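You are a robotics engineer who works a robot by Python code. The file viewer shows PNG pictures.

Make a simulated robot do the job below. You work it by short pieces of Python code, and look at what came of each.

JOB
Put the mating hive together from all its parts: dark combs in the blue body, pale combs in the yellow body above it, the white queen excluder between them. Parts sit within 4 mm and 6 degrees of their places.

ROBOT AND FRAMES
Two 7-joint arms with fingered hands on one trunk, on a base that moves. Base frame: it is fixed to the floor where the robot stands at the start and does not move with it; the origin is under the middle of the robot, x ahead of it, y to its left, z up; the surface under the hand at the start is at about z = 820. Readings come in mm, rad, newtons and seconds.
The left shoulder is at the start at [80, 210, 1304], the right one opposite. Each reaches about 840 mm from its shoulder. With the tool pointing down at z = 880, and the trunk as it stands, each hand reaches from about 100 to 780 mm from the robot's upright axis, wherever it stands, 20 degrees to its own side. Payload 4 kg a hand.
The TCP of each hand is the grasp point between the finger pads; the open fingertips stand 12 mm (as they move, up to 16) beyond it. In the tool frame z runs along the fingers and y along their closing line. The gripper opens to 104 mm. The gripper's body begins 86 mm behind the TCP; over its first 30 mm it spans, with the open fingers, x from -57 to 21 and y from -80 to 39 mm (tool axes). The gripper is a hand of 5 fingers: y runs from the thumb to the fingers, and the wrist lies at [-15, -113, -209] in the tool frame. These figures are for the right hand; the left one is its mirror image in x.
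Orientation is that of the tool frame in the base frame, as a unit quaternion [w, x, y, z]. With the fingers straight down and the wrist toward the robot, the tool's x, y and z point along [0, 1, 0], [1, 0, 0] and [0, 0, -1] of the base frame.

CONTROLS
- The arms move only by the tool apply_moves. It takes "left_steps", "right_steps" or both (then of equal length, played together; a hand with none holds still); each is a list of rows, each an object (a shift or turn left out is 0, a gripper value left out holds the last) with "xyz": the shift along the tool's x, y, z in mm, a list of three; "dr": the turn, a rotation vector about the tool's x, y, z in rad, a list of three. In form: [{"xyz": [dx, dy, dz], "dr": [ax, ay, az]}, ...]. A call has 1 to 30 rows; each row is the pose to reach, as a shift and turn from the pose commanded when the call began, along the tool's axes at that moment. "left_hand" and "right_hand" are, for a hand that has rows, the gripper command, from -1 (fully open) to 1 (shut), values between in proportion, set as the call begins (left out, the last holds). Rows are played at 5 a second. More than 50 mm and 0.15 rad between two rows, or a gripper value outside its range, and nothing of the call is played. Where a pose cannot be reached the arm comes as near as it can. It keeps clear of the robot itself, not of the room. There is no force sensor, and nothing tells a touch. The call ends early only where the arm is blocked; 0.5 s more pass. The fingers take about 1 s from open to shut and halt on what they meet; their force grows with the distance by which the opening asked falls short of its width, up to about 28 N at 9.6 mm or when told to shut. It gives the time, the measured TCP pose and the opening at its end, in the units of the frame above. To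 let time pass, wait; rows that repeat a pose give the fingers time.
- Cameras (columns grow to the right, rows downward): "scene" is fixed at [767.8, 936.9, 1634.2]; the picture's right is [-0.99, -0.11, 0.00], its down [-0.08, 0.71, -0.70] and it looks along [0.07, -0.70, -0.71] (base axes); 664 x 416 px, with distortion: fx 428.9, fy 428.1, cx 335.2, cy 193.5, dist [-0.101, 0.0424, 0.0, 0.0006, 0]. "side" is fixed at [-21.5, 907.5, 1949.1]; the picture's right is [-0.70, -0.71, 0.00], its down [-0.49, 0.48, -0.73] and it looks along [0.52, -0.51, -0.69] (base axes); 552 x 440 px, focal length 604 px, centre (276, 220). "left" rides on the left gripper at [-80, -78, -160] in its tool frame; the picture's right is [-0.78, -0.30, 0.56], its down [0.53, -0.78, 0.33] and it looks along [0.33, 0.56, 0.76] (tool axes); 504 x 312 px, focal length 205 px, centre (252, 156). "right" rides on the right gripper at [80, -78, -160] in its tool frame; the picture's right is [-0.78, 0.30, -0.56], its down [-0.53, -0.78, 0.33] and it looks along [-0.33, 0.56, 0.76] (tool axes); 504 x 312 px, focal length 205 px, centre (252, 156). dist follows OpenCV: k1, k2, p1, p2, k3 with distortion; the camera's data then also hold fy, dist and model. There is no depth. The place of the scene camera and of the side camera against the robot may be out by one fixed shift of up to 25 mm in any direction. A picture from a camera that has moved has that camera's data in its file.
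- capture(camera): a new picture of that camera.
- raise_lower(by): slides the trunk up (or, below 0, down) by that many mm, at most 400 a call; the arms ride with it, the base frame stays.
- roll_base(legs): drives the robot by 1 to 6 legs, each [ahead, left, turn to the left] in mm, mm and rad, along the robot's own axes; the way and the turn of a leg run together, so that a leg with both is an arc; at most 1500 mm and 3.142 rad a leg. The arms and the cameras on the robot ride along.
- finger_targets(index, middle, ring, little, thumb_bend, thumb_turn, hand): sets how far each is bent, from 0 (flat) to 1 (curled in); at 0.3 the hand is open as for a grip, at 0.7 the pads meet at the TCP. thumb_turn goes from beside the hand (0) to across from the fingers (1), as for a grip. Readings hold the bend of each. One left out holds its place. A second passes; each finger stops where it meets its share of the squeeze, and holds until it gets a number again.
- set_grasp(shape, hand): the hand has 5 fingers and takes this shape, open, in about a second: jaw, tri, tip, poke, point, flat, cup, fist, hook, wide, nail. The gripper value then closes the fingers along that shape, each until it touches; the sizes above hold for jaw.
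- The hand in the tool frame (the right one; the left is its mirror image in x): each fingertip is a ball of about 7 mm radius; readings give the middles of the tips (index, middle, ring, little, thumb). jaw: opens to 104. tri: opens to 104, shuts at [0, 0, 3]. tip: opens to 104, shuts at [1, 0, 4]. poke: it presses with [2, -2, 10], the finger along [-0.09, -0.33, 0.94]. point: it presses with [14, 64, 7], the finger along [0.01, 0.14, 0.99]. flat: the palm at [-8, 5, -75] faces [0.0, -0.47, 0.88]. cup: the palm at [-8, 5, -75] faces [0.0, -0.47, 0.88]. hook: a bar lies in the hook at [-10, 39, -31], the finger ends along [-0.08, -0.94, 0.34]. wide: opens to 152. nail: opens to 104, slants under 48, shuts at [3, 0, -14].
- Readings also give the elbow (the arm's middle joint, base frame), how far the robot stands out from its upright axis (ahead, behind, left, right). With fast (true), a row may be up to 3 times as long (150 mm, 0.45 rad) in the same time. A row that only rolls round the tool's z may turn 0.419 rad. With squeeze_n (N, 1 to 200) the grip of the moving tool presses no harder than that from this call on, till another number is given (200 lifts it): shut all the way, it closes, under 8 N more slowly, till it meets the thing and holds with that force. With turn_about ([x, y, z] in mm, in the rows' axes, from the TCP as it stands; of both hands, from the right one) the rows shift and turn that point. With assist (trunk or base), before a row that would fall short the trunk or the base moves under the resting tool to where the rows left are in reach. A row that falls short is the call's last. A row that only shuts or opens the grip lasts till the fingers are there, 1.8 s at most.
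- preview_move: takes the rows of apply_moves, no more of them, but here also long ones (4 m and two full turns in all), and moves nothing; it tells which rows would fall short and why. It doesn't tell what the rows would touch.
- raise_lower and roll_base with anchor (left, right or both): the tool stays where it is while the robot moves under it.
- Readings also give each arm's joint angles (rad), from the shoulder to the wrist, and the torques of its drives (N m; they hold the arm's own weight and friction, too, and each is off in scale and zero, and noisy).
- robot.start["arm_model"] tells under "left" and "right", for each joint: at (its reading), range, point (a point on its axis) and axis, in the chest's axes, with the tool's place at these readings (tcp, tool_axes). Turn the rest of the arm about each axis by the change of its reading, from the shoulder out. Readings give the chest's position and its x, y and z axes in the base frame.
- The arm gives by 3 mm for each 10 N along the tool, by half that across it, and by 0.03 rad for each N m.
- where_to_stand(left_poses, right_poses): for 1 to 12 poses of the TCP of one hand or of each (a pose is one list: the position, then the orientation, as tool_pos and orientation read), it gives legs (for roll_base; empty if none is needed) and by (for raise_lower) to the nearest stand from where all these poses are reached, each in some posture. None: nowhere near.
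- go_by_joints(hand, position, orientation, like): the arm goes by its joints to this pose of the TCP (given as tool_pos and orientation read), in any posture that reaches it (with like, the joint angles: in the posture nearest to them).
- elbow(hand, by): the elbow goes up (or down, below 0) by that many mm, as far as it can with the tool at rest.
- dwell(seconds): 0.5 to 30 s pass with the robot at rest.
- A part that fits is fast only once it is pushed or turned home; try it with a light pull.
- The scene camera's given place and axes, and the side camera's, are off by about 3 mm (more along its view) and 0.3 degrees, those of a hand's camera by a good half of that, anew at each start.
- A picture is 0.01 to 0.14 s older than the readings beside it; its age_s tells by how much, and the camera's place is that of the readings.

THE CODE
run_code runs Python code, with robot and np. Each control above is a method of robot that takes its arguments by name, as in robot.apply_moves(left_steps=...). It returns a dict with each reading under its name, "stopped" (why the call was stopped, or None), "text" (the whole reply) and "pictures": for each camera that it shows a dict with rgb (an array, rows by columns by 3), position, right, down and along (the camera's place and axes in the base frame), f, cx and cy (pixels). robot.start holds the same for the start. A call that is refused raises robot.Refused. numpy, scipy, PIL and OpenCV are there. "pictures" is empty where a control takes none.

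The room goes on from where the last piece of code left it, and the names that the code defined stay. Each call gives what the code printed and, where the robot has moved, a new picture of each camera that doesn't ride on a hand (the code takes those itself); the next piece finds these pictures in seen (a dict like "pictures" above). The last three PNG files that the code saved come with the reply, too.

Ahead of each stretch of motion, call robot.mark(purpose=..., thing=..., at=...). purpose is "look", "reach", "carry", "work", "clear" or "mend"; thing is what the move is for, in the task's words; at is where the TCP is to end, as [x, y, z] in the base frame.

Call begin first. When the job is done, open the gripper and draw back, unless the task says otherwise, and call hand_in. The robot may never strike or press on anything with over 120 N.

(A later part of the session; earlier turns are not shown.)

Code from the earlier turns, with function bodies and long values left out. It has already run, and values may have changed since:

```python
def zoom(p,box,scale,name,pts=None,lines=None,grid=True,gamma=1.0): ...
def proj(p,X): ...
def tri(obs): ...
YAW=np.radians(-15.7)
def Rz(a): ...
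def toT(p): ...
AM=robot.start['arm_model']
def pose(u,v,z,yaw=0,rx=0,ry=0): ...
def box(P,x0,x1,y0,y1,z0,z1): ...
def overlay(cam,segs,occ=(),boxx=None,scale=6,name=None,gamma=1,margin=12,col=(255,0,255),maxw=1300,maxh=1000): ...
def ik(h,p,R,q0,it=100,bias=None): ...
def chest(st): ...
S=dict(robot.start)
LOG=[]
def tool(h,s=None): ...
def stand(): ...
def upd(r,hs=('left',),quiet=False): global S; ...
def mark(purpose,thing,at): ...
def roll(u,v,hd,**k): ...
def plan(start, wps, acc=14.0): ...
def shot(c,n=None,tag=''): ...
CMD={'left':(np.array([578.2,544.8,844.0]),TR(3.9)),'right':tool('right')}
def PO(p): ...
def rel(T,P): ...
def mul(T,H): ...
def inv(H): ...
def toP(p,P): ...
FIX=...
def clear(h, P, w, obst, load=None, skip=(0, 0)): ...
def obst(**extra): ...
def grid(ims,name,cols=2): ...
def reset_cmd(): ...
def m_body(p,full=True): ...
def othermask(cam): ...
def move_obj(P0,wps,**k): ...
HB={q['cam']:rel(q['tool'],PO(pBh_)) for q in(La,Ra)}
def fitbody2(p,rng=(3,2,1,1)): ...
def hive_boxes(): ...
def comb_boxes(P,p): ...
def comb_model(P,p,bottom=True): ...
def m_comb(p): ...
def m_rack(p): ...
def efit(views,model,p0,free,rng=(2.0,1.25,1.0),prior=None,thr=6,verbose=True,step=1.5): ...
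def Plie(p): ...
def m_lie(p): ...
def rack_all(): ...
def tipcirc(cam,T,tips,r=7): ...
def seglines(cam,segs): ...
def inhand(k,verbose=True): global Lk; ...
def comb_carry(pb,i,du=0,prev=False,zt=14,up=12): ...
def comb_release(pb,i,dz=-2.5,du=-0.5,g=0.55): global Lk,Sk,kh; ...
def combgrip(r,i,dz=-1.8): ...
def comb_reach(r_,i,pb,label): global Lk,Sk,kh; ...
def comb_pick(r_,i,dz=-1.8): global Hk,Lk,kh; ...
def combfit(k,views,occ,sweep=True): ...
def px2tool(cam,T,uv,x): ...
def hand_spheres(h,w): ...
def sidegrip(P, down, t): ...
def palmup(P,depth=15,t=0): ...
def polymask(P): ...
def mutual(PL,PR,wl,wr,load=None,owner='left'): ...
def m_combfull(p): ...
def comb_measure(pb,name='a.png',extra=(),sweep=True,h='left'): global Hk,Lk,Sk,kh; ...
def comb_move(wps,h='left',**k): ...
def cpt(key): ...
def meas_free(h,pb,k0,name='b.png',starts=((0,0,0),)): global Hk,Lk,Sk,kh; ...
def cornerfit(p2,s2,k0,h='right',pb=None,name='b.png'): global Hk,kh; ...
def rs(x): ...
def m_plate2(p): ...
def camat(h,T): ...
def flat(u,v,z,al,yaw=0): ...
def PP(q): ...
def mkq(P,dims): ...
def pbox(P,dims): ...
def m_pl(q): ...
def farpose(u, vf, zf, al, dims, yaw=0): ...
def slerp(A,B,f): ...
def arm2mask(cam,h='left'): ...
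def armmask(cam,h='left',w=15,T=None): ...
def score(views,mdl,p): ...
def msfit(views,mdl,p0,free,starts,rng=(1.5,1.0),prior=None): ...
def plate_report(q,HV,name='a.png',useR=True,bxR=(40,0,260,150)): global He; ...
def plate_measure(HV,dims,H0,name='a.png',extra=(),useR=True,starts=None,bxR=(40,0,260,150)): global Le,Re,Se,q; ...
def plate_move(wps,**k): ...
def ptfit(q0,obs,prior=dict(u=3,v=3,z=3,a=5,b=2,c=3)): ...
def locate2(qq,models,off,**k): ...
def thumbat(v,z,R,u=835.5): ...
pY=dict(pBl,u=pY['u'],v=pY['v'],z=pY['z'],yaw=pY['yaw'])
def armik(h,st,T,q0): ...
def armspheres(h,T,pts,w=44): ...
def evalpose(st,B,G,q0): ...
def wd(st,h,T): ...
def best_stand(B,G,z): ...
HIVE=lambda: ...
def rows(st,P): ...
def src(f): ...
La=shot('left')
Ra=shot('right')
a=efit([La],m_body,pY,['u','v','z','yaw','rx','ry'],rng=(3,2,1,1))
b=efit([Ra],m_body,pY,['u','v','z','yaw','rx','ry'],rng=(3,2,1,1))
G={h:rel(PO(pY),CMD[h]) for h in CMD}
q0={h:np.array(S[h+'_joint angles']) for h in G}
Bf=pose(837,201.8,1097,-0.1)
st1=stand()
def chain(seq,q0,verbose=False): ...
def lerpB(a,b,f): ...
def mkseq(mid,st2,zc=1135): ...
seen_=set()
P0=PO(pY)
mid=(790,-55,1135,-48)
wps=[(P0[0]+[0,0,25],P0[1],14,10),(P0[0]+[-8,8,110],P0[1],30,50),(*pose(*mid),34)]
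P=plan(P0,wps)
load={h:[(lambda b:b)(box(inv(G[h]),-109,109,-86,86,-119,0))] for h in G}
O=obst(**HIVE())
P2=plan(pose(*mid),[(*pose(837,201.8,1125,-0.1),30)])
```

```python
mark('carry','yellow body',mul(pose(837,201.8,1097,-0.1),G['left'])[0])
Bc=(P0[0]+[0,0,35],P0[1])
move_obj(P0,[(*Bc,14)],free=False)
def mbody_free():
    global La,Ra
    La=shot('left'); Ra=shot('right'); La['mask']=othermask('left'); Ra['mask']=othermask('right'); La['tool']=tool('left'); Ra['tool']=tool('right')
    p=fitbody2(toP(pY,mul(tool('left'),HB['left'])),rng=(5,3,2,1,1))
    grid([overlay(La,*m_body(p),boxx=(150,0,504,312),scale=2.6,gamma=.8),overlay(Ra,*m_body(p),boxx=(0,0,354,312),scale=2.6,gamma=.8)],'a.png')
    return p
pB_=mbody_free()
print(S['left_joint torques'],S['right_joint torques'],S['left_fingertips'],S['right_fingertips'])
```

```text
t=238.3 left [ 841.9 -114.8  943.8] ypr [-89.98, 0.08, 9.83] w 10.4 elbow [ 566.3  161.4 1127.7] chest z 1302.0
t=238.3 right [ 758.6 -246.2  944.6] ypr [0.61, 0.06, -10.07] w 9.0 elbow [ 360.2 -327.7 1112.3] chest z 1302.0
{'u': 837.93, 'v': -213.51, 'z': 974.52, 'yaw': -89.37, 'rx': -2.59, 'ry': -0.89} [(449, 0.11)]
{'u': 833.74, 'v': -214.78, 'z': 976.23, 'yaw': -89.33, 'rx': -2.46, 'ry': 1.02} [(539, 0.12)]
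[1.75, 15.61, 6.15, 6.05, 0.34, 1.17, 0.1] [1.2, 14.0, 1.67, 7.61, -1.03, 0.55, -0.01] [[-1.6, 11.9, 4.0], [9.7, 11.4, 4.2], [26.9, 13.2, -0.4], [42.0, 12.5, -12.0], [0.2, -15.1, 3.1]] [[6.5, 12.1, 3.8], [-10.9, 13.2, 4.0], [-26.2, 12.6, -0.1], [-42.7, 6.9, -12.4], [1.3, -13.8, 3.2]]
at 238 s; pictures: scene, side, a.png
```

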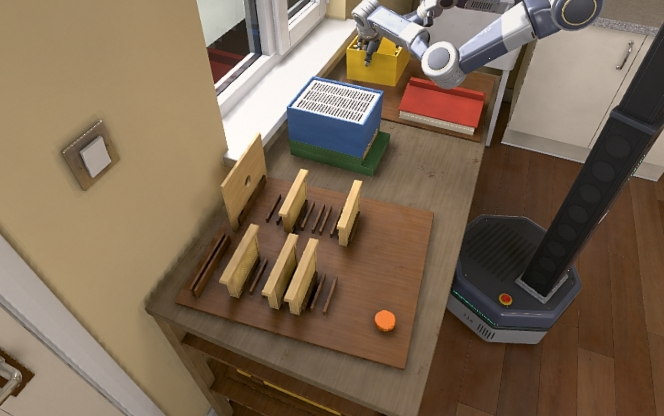

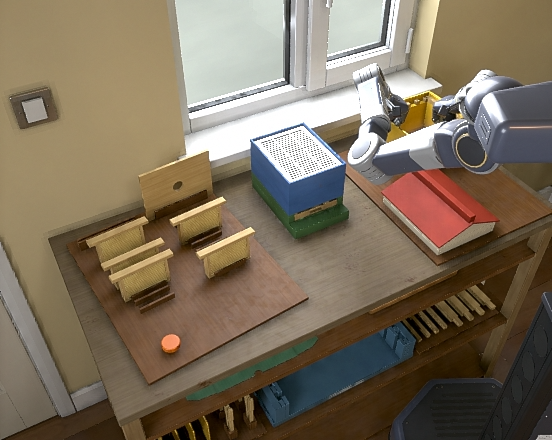

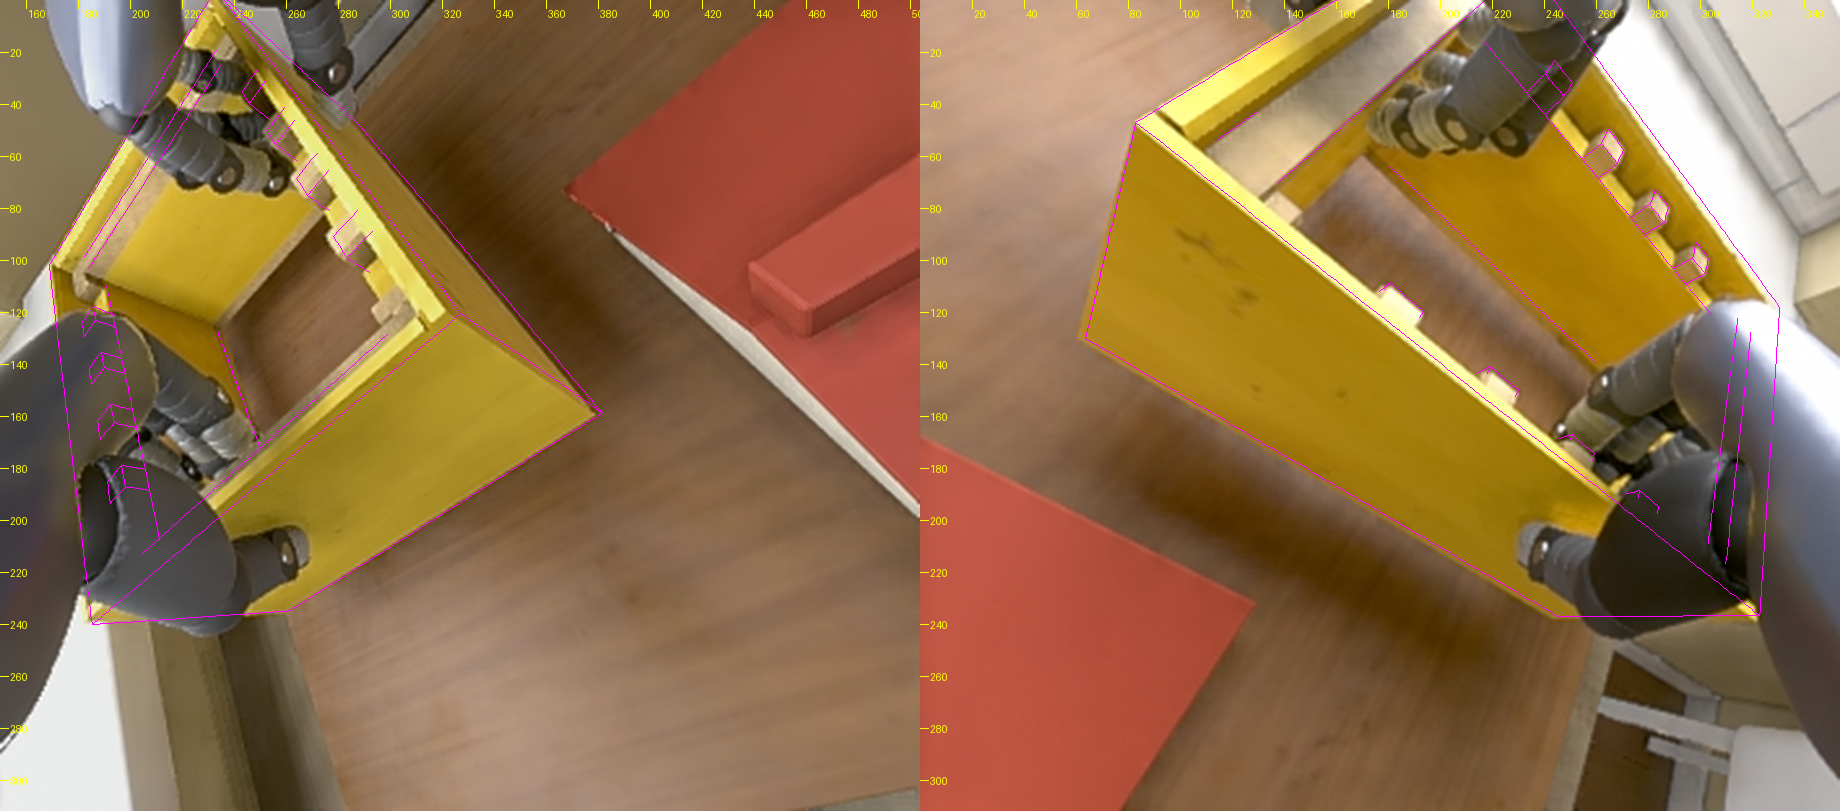

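```python
F6=['u','v','z','yaw','rx','ry']
b=efit([Ra],m_body,toP(pY,mul(tool('right'),HB['right'])),F6,rng=(2,1.5,1,1))
a=efit([La],m_body,dict(b,u=b['u']+1,v=b['v']+1.6),F6,rng=(3,2,1.5,1,1))
print(score([La],m_body,a),score([Ra],m_body,b))
HB['left']=rel(La['tool'],PO(a)); HB['right']=rel(Ra['tool'],PO(b))
grid([overlay(La,*m_body(a),boxx=(150,0,504,312),scale=2.6,gamma=.8),overlay(Ra,*m_body(b),boxx=(0,0,354,312),scale=2.6,gamma=.8)],'a.png')
for h,p in(('left',a),('right',b)):
    T=tool(h); print(h,'TCP in body',rel(PO(p),T)[0],[rel(PO(p),(T[0]+T[1]@t,np.eye(3)))[0].round(1).tolist() for t in S[h+'_fingertips']])
```

```text
{'u': 833.74, 'v': -214.78, 'z': 976.23, 'yaw': -89.33, 'rx': -2.46, 'ry': 1.02} [(539, 0.12)]
{'u': 837.58, 'v': -214.93, 'z': 977.18, 'yaw': -89.33, 'rx': -2.42, 'ry': 0.89} [(512, 0.09)]
[426.2] [361.6]
left TCP in body [-99.6   6.9 -34.7] [[-87.6, 6.1, -38.8], [-88.0, 17.2, -36.6], [-86.1, 33.0, -28.4], [-86.9, 45.3, -13.9], [-114.6, 8.0, -37.9]]
right TCP in body [ 31.1 -74.1 -34.3] [[25.5, -61.8, -38.8], [42.6, -60.8, -35.6], [56.8, -61.7, -28.6], [70.6, -68.1, -13.6], [30.4, -87.7, -38.3]]
at 238 s; pictures: a.png
```

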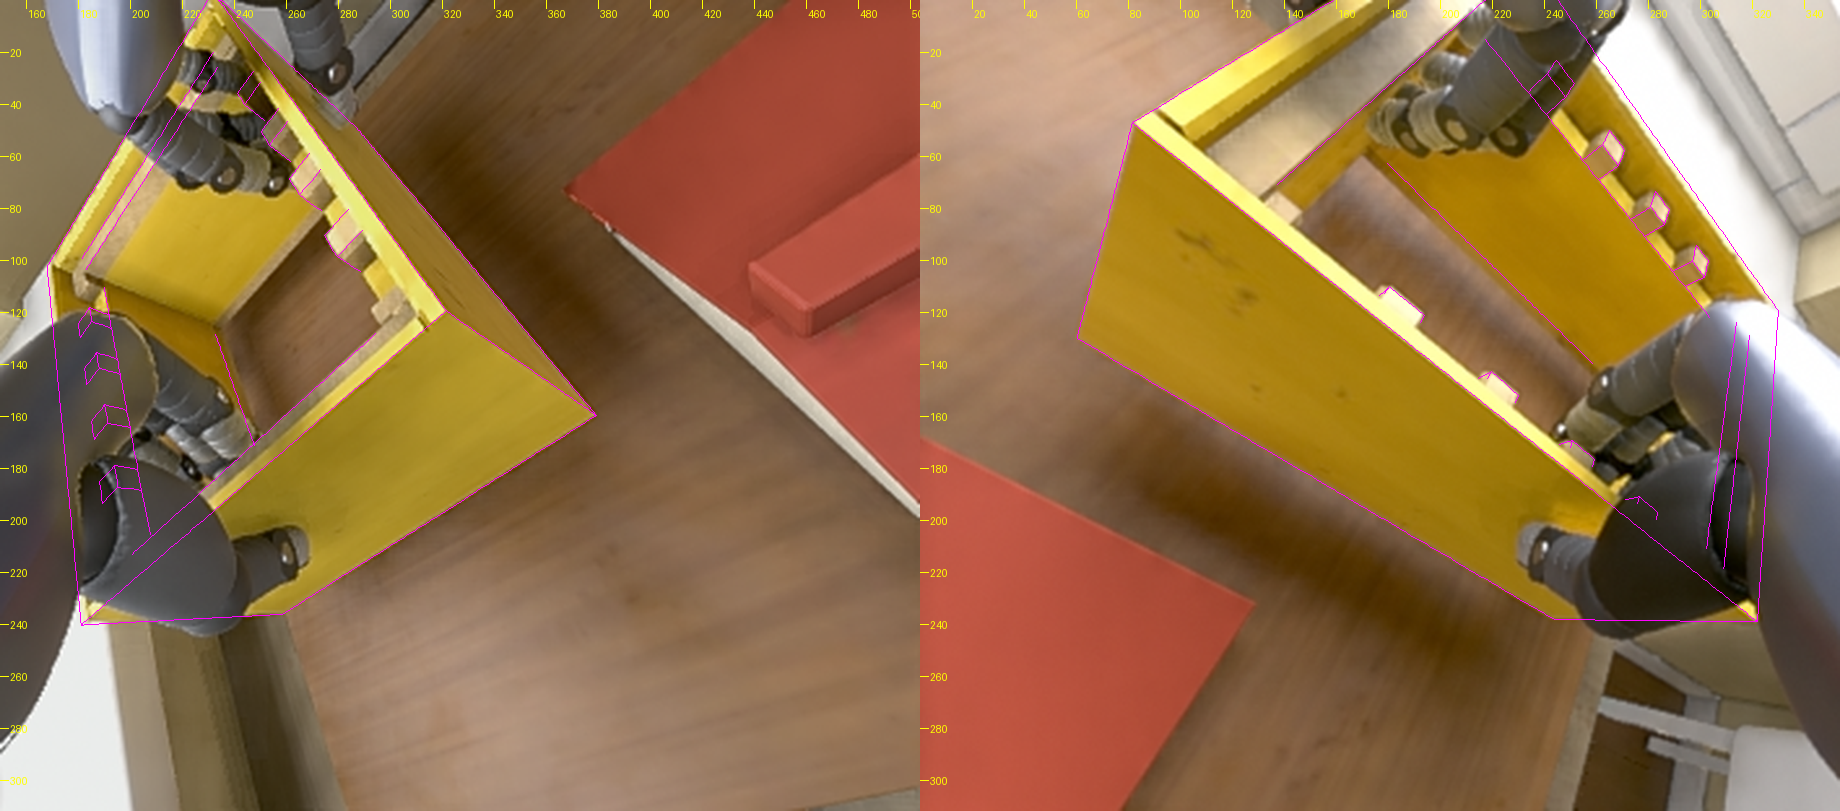

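```python
pm={k:(a[k]+b[k])/2 for k in a}
Pm=PO(pm)
Bc=pose(*mid)
move_obj(Pm,[(Pm[0]+[-6,6,75],P0[1],30,50),(*Bc,34)],free=False)
def mbody_free():
    global La,Ra,a,b
    La=shot('left'); Ra=shot('right'); La['mask']=othermask('left'); Ra['mask']=othermask('right'); La['tool']=tool('left'); Ra['tool']=tool('right')
    b=efit([Ra],m_body,toP(pY,mul(tool('right'),HB['right'])),F6,rng=(4,3,2,1,1))
    a=efit([La],m_body,toP(pY,mul(mul(tool('left'),HB['left']),rel(mul(tool('right'),HB['right']),PO(b)))),F6,rng=(2.5,1.5,1,1))
    print(score([La],m_body,a),score([Ra],m_body,b))
    HB['left']=rel(La['tool'],PO(a)); HB['right']=rel(Ra['tool'],PO(b))
    grid([overlay(La,*m_body(a),boxx=(150,0,504,312),scale=2.6,gamma=.8),overlay(Ra,*m_body(b),boxx=(0,0,354,312),scale=2.6,gamma=.8)],'a.png')
    for h,p in(('left',a),('right',b)):
        T=tool(h); print(h,'TCP in body',rel(PO(p),T)[0],[rel(PO(p),(T[0]+T[1]@t,np.eye(3)))[0].round(1).tolist() for t in S[h+'_fingertips']])
    return {k:(a[k]+b[k])/2 for k in a}
pm=mbody_free()
```

```text
t=241.0 left [ 732.3   25.1 1100.7] ypr [-48.37, -1.13, 12.59] w 9.6 elbow [ 481.5  266.7 1104.4] chest z 1301.5
t=241.0 right [ 756.  -129.2 1099.9] ypr [41.98, -2.56, -10.85] w 8.7 elbow [ 405.1 -315.6 1175. ] chest z 1301.5
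{'u': 791.43, 'v': -54.26, 'z': 1131.67, 'yaw': -47.09, 'rx': -2.35, 'ry': 1.41} [(536, 0.1)]
{'u': 797.2, 'v': -49.44, 'z': 1132.41, 'yaw': -47.22, 'rx': -2.16, 'ry': 1.4} [(336, 0.12)]
[249.6] [384.4]
left TCP in body [-98.    4.3 -34. ] [[-85.8, -3.0, -38.8], [-86.1, 16.8, -34.2], [-84.5, 29.9, -26.2], [-87.2, 41.6, -10.8], [-113.7, 3.0, -38.0]]
right TCP in body [ 31.5 -75.6 -34.1] [[26.1, -63.1, -38.2], [43.4, -62.9, -36.3], [57.1, -62.5, -26.9], [70.7, -71.2, -12.5], [30.7, -89.1, -38.7]]
at 241 s; pictures: scene, side, a.png
```

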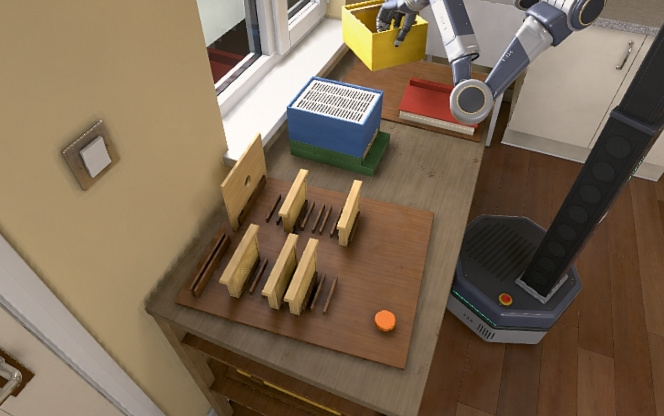

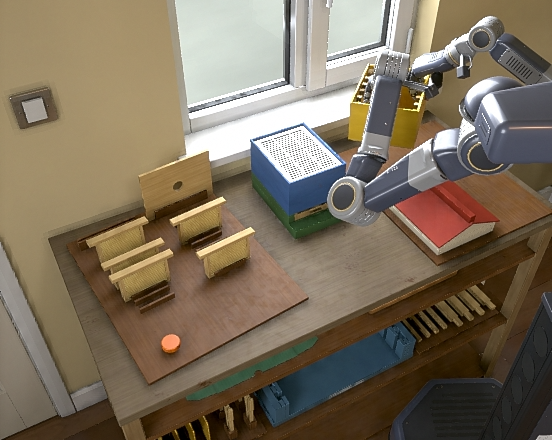

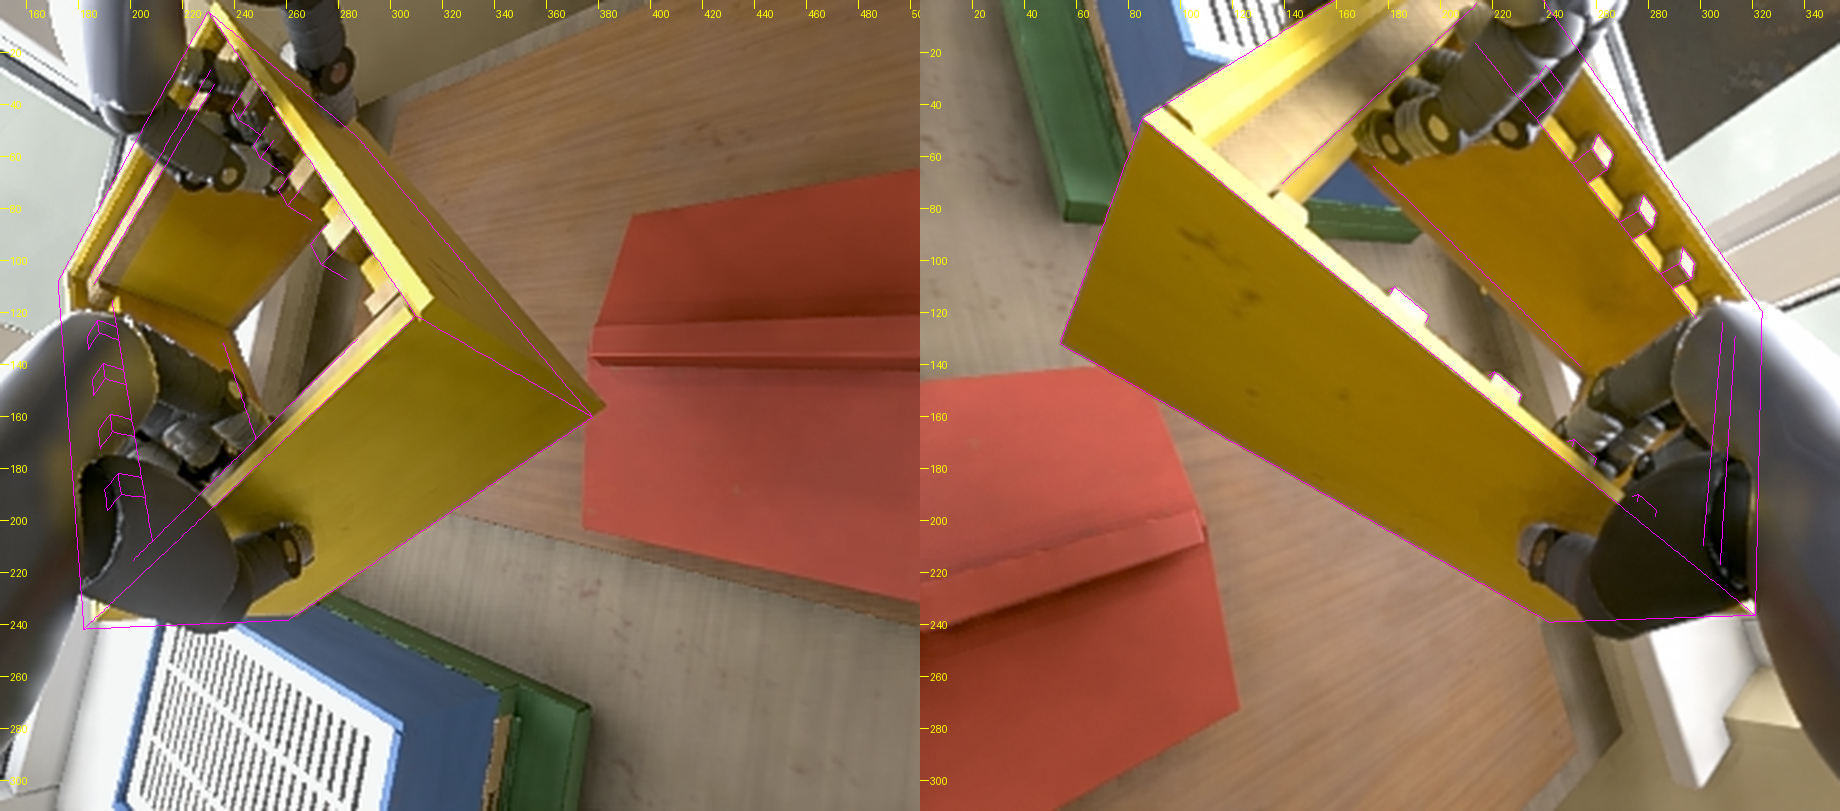

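```python
T0={h:tool(h) for h in G}
r=roll(152,15,25,anchor='both'); print(r['stopped'])
reset_cmd()
for h in G: print(h,tool(h)[0]-T0[h][0],S[h+'_joint angles'],S[h+'_joint torques'])
pm=mbody_free()
```

```text
STOPPED: stopped in leg 1: the robot was blocked; the commanded pose is now the measured one
t=251.8 left [ 728.1   31.  1099.7] ypr [-47.9, -0.94, 12.51] w 10.1 elbow [ 485.7  284.5 1117.7] chest z 1303.2
t=251.8 right [ 754.2 -123.  1100.1] ypr [42.81, -2.58, -10.81] w 9.2 elbow [ 416.8 -315.7 1155.8] chest z 1303.2
stand [ 158.8  -44.4  -21.5 1303.2]
stopped in leg 1: the robot was blocked; the commanded pose is now the measured one
left [-4.2  5.9 -1. ] [1.058, 0.932, -1.007, 1.922, 0.833, -1.55, -0.112] [0.01, 10.68, 6.33, 3.6, -0.55, 1.46, 0.35]
right [-1.7  6.2  0.2] [-0.227, 1.114, -0.627, 1.1, 0.654, -1.319, -0.326] [-0.24, 13.46, 2.76, 7.32, 0.15, 1.19, 0.12]
{'u': 789.87, 'v': -46.72, 'z': 1130.81, 'yaw': -46.85, 'rx': -3.29, 'ry': 1.92} [(534, 0.11)]
{'u': 795.23, 'v': -40.85, 'z': 1130.77, 'yaw': -46.85, 'rx': -3.16, 'ry': 1.96} [(340, 0.14)]
[234.3] [374.3]
left TCP in body [-97.2   2.  -34.3] [[-86.4, 1.0, -38.2], [-85.5, 12.5, -34.4], [-85.1, 27.3, -27.3], [-85.4, 39.6, -10.8], [-112.9, 2.6, -37.1]]
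right TCP in body [ 32.3 -76.3 -34.1] [[26.8, -63.8, -38.0], [43.8, -63.4, -34.5], [57.7, -63.1, -26.4], [71.2, -71.8, -12.0], [31.7, -89.7, -38.9]]
at 252 s; pictures: scene, side, a.png
```

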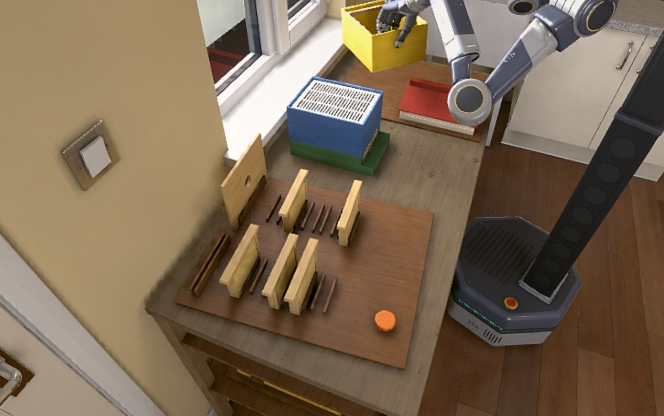

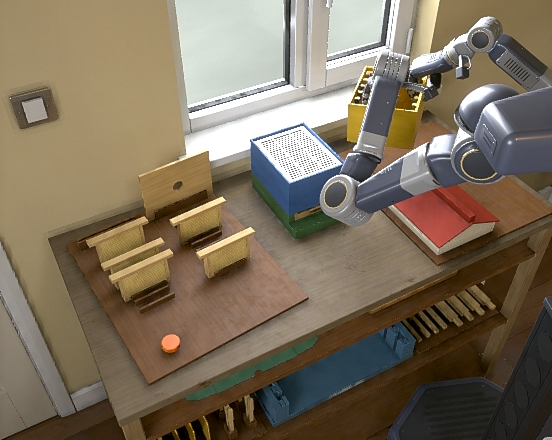

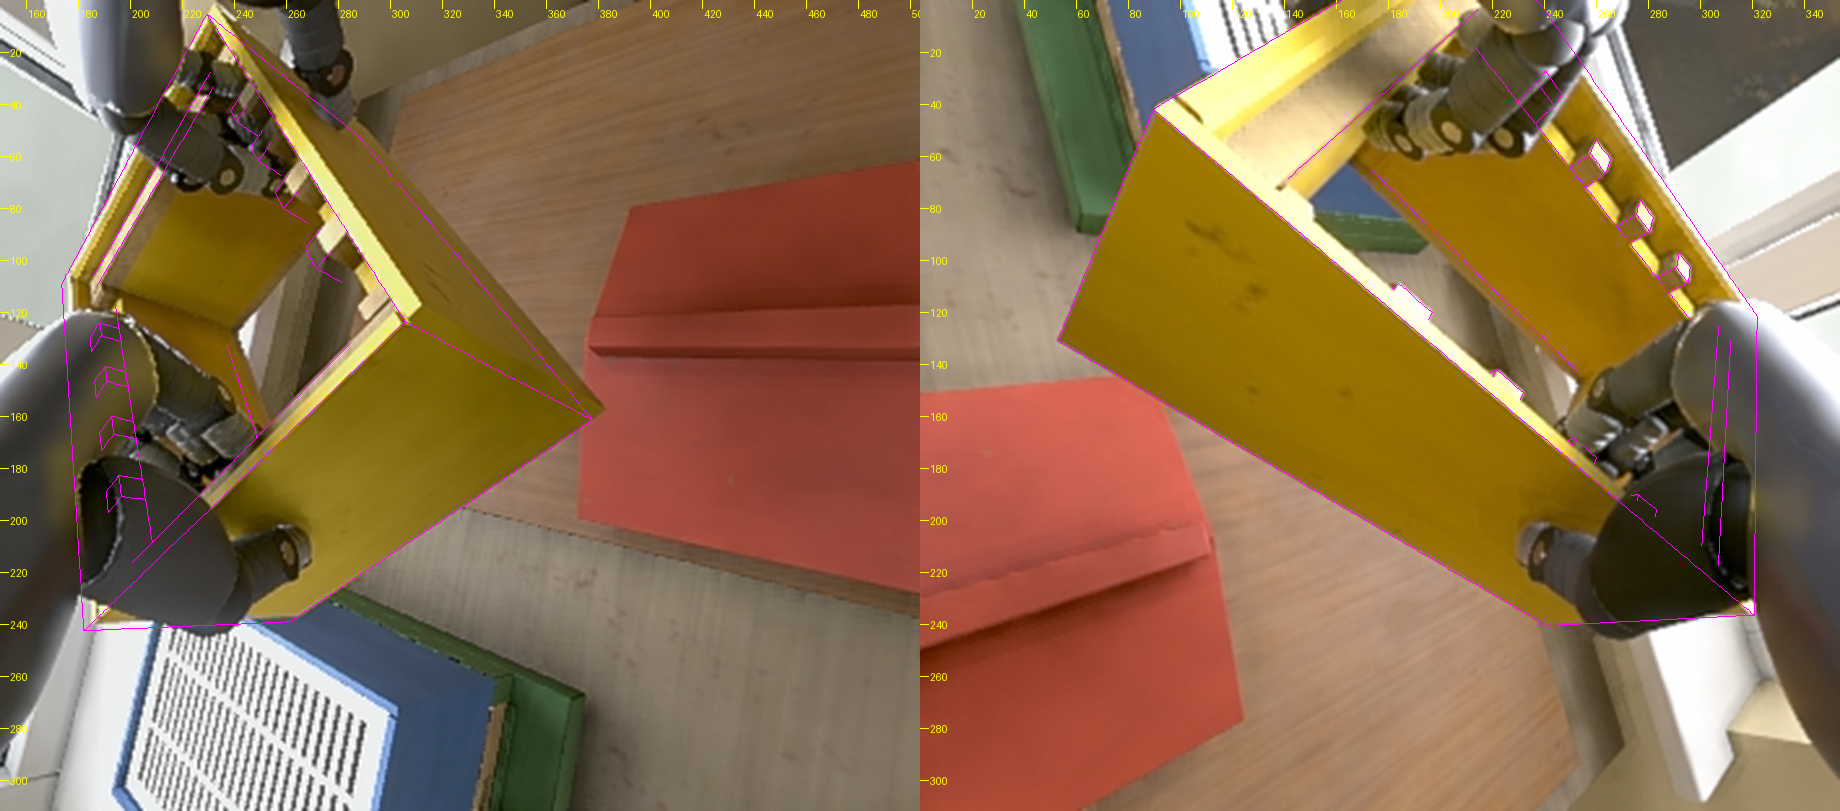

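```python
print(r['text'])
Sa=shot('scene',3); Sd=shot('side',3)
st=stand()
def octa(st,z,ap=270):
    a=np.radians(st[2]+22.5+45*np.arange(9)); return np.c_[st[0]+ap/np.cos(np.pi/8)*np.cos(a),st[1]+ap/np.cos(np.pi/8)*np.sin(a),np.full(9,z)]
zoom(Sa,(420,170,620,360),6,'a.png',lines=[list(proj(Sa,octa(st,z))) for z in(20,250)],gamma=.6)
zoom(Sd,(330,230,552,440),5.5,'b.png',lines=[list(proj(Sd,octa(st,z))) for z in(20,250)],gamma=.55)
print({k:len(v) for k,v in FIX.items()})
```

```text
time_s: 251.8
left_tool_pos: [709.3, -167.2, 1099.7]
left_orientation: [-0.017, 0.968, 0.228, 0.108]
left_width: 10.1
left_shape: jaw
left_bend: [0.67, 0.67, 0.67, 0.68, 0.63, 1.0]
left_fingertips: [[-2.0, 10.6, 4.0], [10.1, 11.5, 3.5], [26.3, 11.9, 0.7], [42.6, 12.2, -11.9], [-0.3, -15.8, 2.0]]
left_joint angles: [1.058, 0.932, -1.007, 1.922, 0.833, -1.55, -0.112]
left_joint torques: [0.01, 10.68, 6.33, 3.6, -0.55, 1.46, 0.35]
left_elbow: [544.6, 142.4, 1117.7]
right_tool_pos: [692.8, -322.5, 1100.1]
right_orientation: [0.092, 0.521, 0.848, -0.03]
right_width: 9.2
right_shape: jaw
right_bend: [0.66, 0.66, 0.65, 0.71, 0.64, 1.0]
right_fingertips: [[6.5, 12.1, 3.8], [-10.8, 12.9, 4.2], [-26.1, 14.1, -0.5], [-42.7, 6.9, -12.4], [1.3, -13.8, 3.2]]
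right_joint angles: [-0.227, 1.114, -0.627, 1.1, 0.654, -1.319, -0.326]
right_joint torques: [-0.24, 13.46, 2.76, 7.32, 0.15, 1.19, 0.12]
right_elbow: [315.8, -416.7, 1155.8]
trunk travel left (down, up): [-678.0, 162.0]
robot x, y, heading: [140.9, -85.7, -0.65]
stands out: [638.0, 270.0, 499.0, 285.0]
chest position: [148.1, -86.6, 1303.2]
chest axes: [[0.7965, -0.6046, -0.0034], [0.6046, 0.7965, -0.0015], [0.0037, -0.0009, 1.0]]
stopped in leg 1: the robot was blocked; the commanded pose is now the measured one
{'table': 1, 'sill': 1, 'wall': 4}
at 252 s; pictures: a.png, b.png
```

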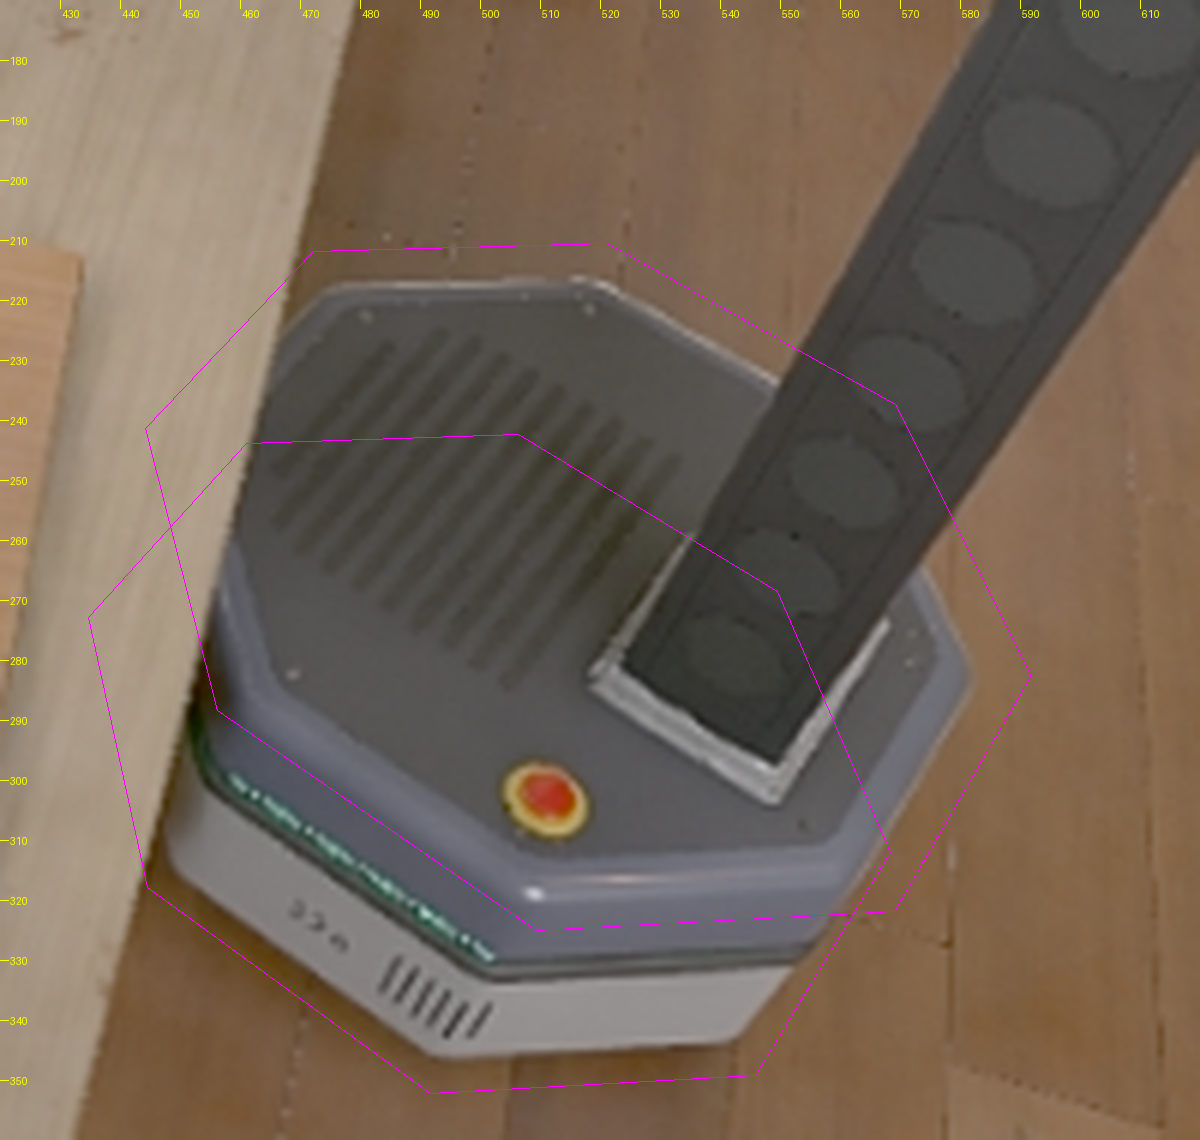

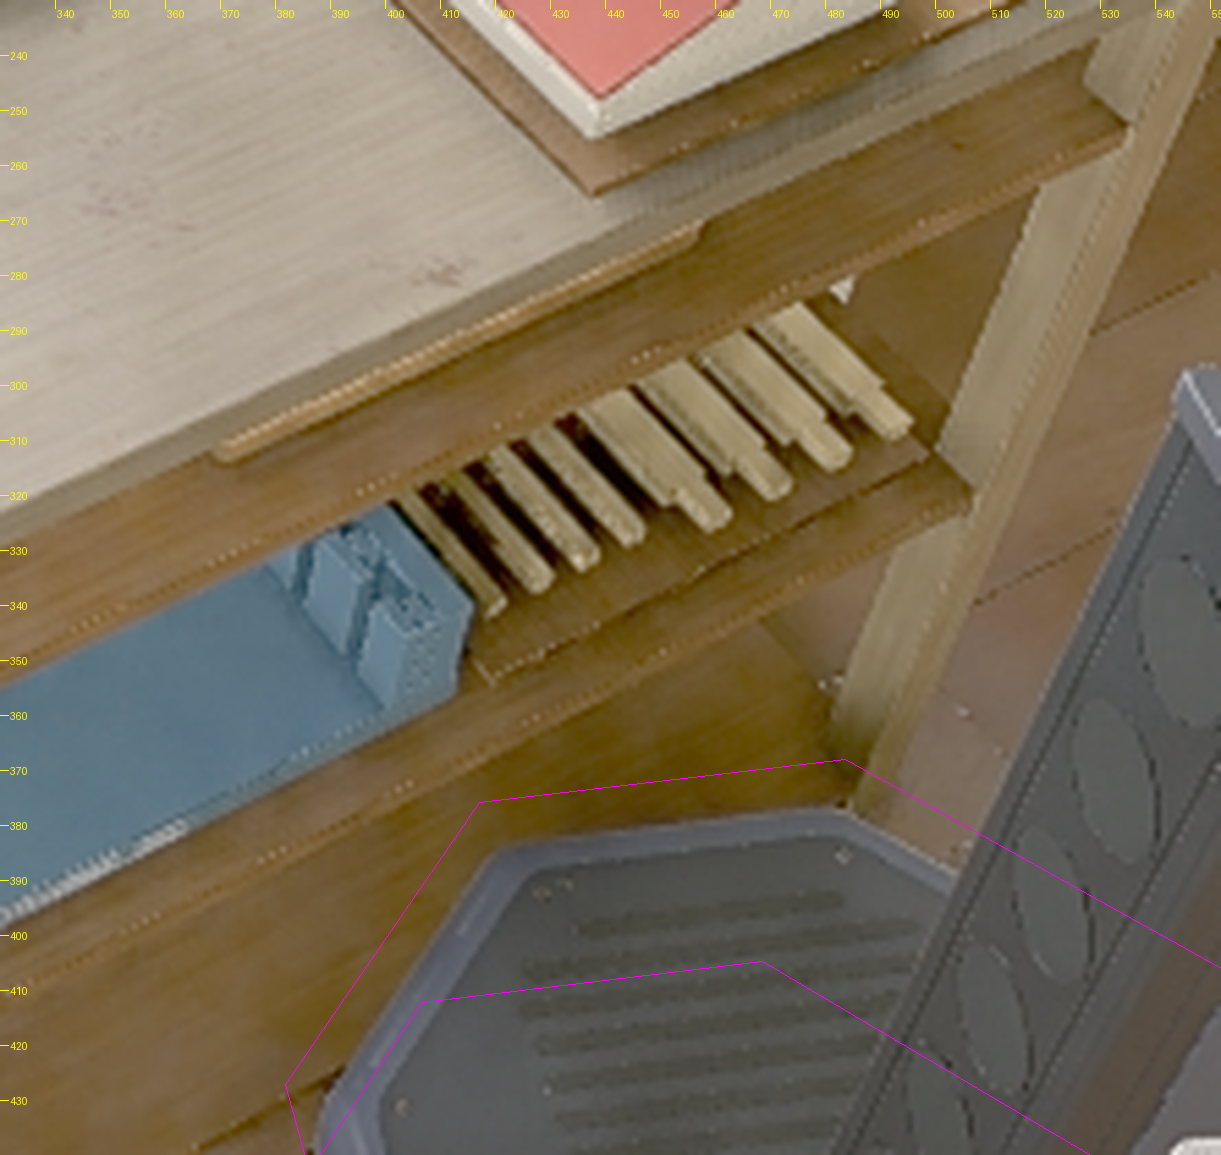

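```python
def onplane(cam,uv,ax,val):
    from scipy.optimize import least_squares
    def X(x):
        v=list(x); v.insert(ax,val); return np.array(v,float)
    s_=least_squares(lambda x:proj(cam,X(x)[None])[0]-uv,[400,0] if ax==2 else [0,300]); return X(s_.x)
foot=onplane(Sd,(485,377),2,0); print('leg foot',foot)
for n,uv in[('lower shelf corner',(506,321)),('upper shelf corner',(535,254)),('lower shelf edge',(378,386))]:
    for u_ in(430,445,460): print(n,onplane(Sd,uv,0,u_))
for uv in[(419,384),(484,377),(387,432)]:
    print([onplane(Sd,uv,2,z).round() for z in(230,260,290)])
print(tri([(Sd,(484,385.5)),(Sa,(518,221))]),tri([(Sd,(428,392.5)),(Sa,(480.5,222.5))]))
print([ (s_['time_s'],s_['robot x, y, heading']) for s_ in LOG[-3:]])
print(robot.start['text'][:1500])
```

```text
leg foot [ 432.5 -389.7    0. ]
lower shelf corner [ 430.  -369.4  352.7]
lower shelf corner [ 445.  -395.9  318.6]
lower shelf corner [ 460.  -422.5  284.5]
upper shelf corner [ 430.  -373.9  669.1]
upper shelf corner [ 445.  -400.5  641.7]
upper shelf corner [ 460.  -427.2  614.3]
lower shelf edge [430.  147.4 368.2]
lower shelf edge [445.  131.9 334.4]
lower shelf edge [460.  116.3 300.6]
[array([433., -36., 230.]), array([421., -20., 260.]), array([408.,  -4., 290.])]
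[array([ 351., -238.,  230.]), array([ 340., -219.,  260.]), array([ 329., -199.,  290.])]
[array([349., 153., 230.]), array([339., 166., 260.]), array([328., 178., 290.])]
[228.2 -37.4 493.6] [330.5  50.4 466.9]
[(238.3, [139.2, -94.9, -0.76]), (241.0, [139.2, -94.9, -0.76]), (251.8, [140.9, -85.7, -0.65])]
time_s: 0.0
left_tool_pos: [374.7, 296.1, 1076.5]
left_orientation: [0.0, 0.708, 0.707, -0.001]
left_width: 103.6
left_shape: jaw
left_bend: [0.3, 0.3, 0.3, 0.3, 0.3, 0.97]
left_fingertips: [[-5.9, 57.0, 3.2], [10.3, 58.6, 3.6], [27.8, 59.8, 0.2], [42.5, 57.1, -19.3], [0.1, -59.2, 1.7]]
left_joint angles: [0.724, 0.339, -0.23, 2.311, 0.4, -2.011, -0.195]
left_joint torques: [-0.12, 6.0, 0.66, 3.98, 0.11, 0.88, 0.02]
left_elbow: [136.8, 267.4, 1014.8]
right_tool_pos: [489.0, -62.9, 1100.8]
right_orientation: [-0.001, 0.707, 0.707, -0.002]
right_width: 103.8
right_shape: jaw
right_bend: [0.3, 0.3, 0.3, 0.3, 0.3, 0.97]
right_fingertips: [[5.3, 57.6, 3.3], [-11.7, 58.9, 3.6], [-29.0, 58.7, -0.5], [-43.5, 56.9, -19.6], [-0.4, -58.7, 2.1]]
right_joint angles: [-0.353, 0.651, -0.084, 1.881, -0.22, -1.927, 0.291]
right_joint torques: [0.06, 8.75, -0.04, 4.46, -0.32, 0.82, 0.0]
right_elbow: [236.7, -155.7, 1054.3]
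trunk travel left (down, up): [-679.0, 161.0]
robot x, y, heading: [0.2, -1.9, 0.002]
stands out: [565.0, 270.0, 359.0, 292.0]
chest position: [3.1, 0.6, 1303.8]
chest axes: [[1.0, 0.0, -0.0021], [0.0, 1.0, -0.0007], [0.0021, 0.0007, 1.0]]
at 252 s; pictures: none, as the robot has not moved
```

```python
def legs_to(pts):
    u0,v0,h0,_=stand(); L=[]
    for u,v,hd in pts:
        th=np.radians(hd-h0); d=Rz(-np.radians(h0)-th/2)@np.array([u-u0,v-v0,0])
        if abs(th)>1e-4: d*=(th/2)/np.sin(th/2)
        L.append([float(d[0]),float(d[1]),float(th)]); u0,v0,h0=u,v,hd
    return L
def rolls(pts,**k):
    r=robot.roll_base(legs=legs_to(pts),**k); upd(r,('left','right')); print('stand',np.array(stand())); reset_cmd(); return r
G={h:rel(PO(pm),CMD[h]) for h in CMD}; q0={h:np.array(S[h+'_joint angles']) for h in G}
Bm=PO(pm)
seq=[(stand(),Bm),((138,-15,-6,1301),Bm),((142,12,11,1301),Bm),((142,40,28,1301),Bm),((142,40,28,1301),pose(815,80,1135,-23)),((142,40,28,1301),pose(837,202,1135,0)),((142,40,28,1301),pose(837,202,1097,0))]
res=chain(seq,q0,True); print(res)
if res[0]<1 and res[2]<570:
    mark('carry','yellow body',mul(pose(837,201.8,1097,-0.1),G['left'])[0])
    T0={h:tool(h) for h in G}
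    r=rolls([(138,-15,-6),(142,40,28)],anchor='both'); print(r['stopped'])
    for h in G: print(h,tool(h)[0]-T0[h][0],S[h+'_joint angles'],S[h+'_joint torques'])
    pm=mbody_free()
```

```text
[159. -44. -22.] [ 793.  -44. 1131.] -47 e 0.0 wd 317 498 d 61 [1.19, 1.18, -1.27, 1.9, 1.01, -1.32, 0.04] [-0.18, 1.18, -0.79, 1.06, 0.78, -1.25, -0.28]
[138 -15  -6] [ 793.  -44. 1131.] -47 e 0.0 wd 397 453 d 61 [0.62, 1.31, -1.28, 1.57, 1.02, -1.21, 0.07] [0.32, 1.17, -0.98, 1.3, 0.91, -1.26, -0.19]
[142  12  11] [ 793.  -44. 1131.] -47 e 0.0 wd 466 386 d 61 [0.08, 1.33, -1.2, 1.23, 1.0, -1.16, -0.02] [0.94, 1.19, -1.17, 1.61, 1.04, -1.26, -0.11]
[142  40  28] [ 793.  -44. 1131.] -47 e 0.0 wd 538 345 d 61 [-0.46, 1.38, -1.06, 0.79, 1.0, -1.09, -0.24] [1.43, 0.98, -0.99, 1.79, 1.02, -1.46, -0.32]
[142  40  28] [ 815.   80. 1135.] -23 e 0.0 wd 499 420 d 61 [-0.28, 1.32, -1.13, 1.05, 0.69, -1.21, 0.24] [1.12, 1.13, -1.04, 1.46, 1.26, -1.25, -0.63]
[142  40  28] [ 837.  202. 1135.] 0 e 0.0 wd 509 534 d 61 [-0.23, 1.35, -1.14, 0.99, 0.55, -1.34, 0.53] [0.63, 1.3, -0.92, 0.82, 1.47, -1.28, -1.14]
[142  40  28] [ 837.  202. 1097.] 0 e 0.0 wd 510 536 d 61 [-0.23, 1.27, -1.15, 0.98, 0.49, -1.28, 0.55] [0.62, 1.22, -0.9, 0.81, 1.42, -1.24, -1.19]
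(np.float64(0.0), 62, 538, np.float64(0.43))
t=259.3 left [ 729.    24.1 1098.5] ypr [-47.91, -1.3, 12.56] w 9.6 elbow [ 410.1  288.7 1227. ] chest z 1303.0
t=259.3 right [ 752.9 -128.3 1101.8] ypr [42.2, -2.61, -10.53] w 9.3 elbow [ 469.6 -196.4 1060.6] chest z 1303.0
stand [ 148.2   40.    27.2 1303. ]
None
left [ 0.9 -6.9 -1.2] [-0.457, 1.347, -1.019, 0.841, 0.932, -1.112, -0.211] [1.25, 17.18, 5.84, 3.61, -0.42, 1.11, 0.18]
right [-1.3 -5.3  1.7] [0.956, 0.693, -0.283, 1.813, 0.642, -1.808, -0.623] [1.67, 10.03, 2.04, 5.65, -0.05, 1.25, -0.05]
{'u': 789.74, 'v': -56.98, 'z': 1134.12, 'yaw': -47.6, 'rx': -5.26, 'ry': 4.61} [(449, 0.09)]
{'u': 793.97, 'v': -50.79, 'z': 1133.55, 'yaw': -47.63, 'rx': -6.44, 'ry': 4.56} [(277, 0.16)]
[183.4] [347.8]
left TCP in body [-96.    7.2 -42.3] [[-84.5, 2.9, -47.0], [-83.5, 20.1, -40.9], [-84.2, 34.4, -30.8], [-86.8, 44.2, -15.1], [-110.5, 8.0, -45.4]]
right TCP in body [ 30.3 -72.2 -36.8] [[29.2, -60.7, -40.1], [41.2, -60.3, -35.9], [57.7, -59.4, -28.4], [68.3, -68.5, -12.9], [31.7, -86.5, -41.6]]
at 259 s; pictures: scene, side, a.png
```

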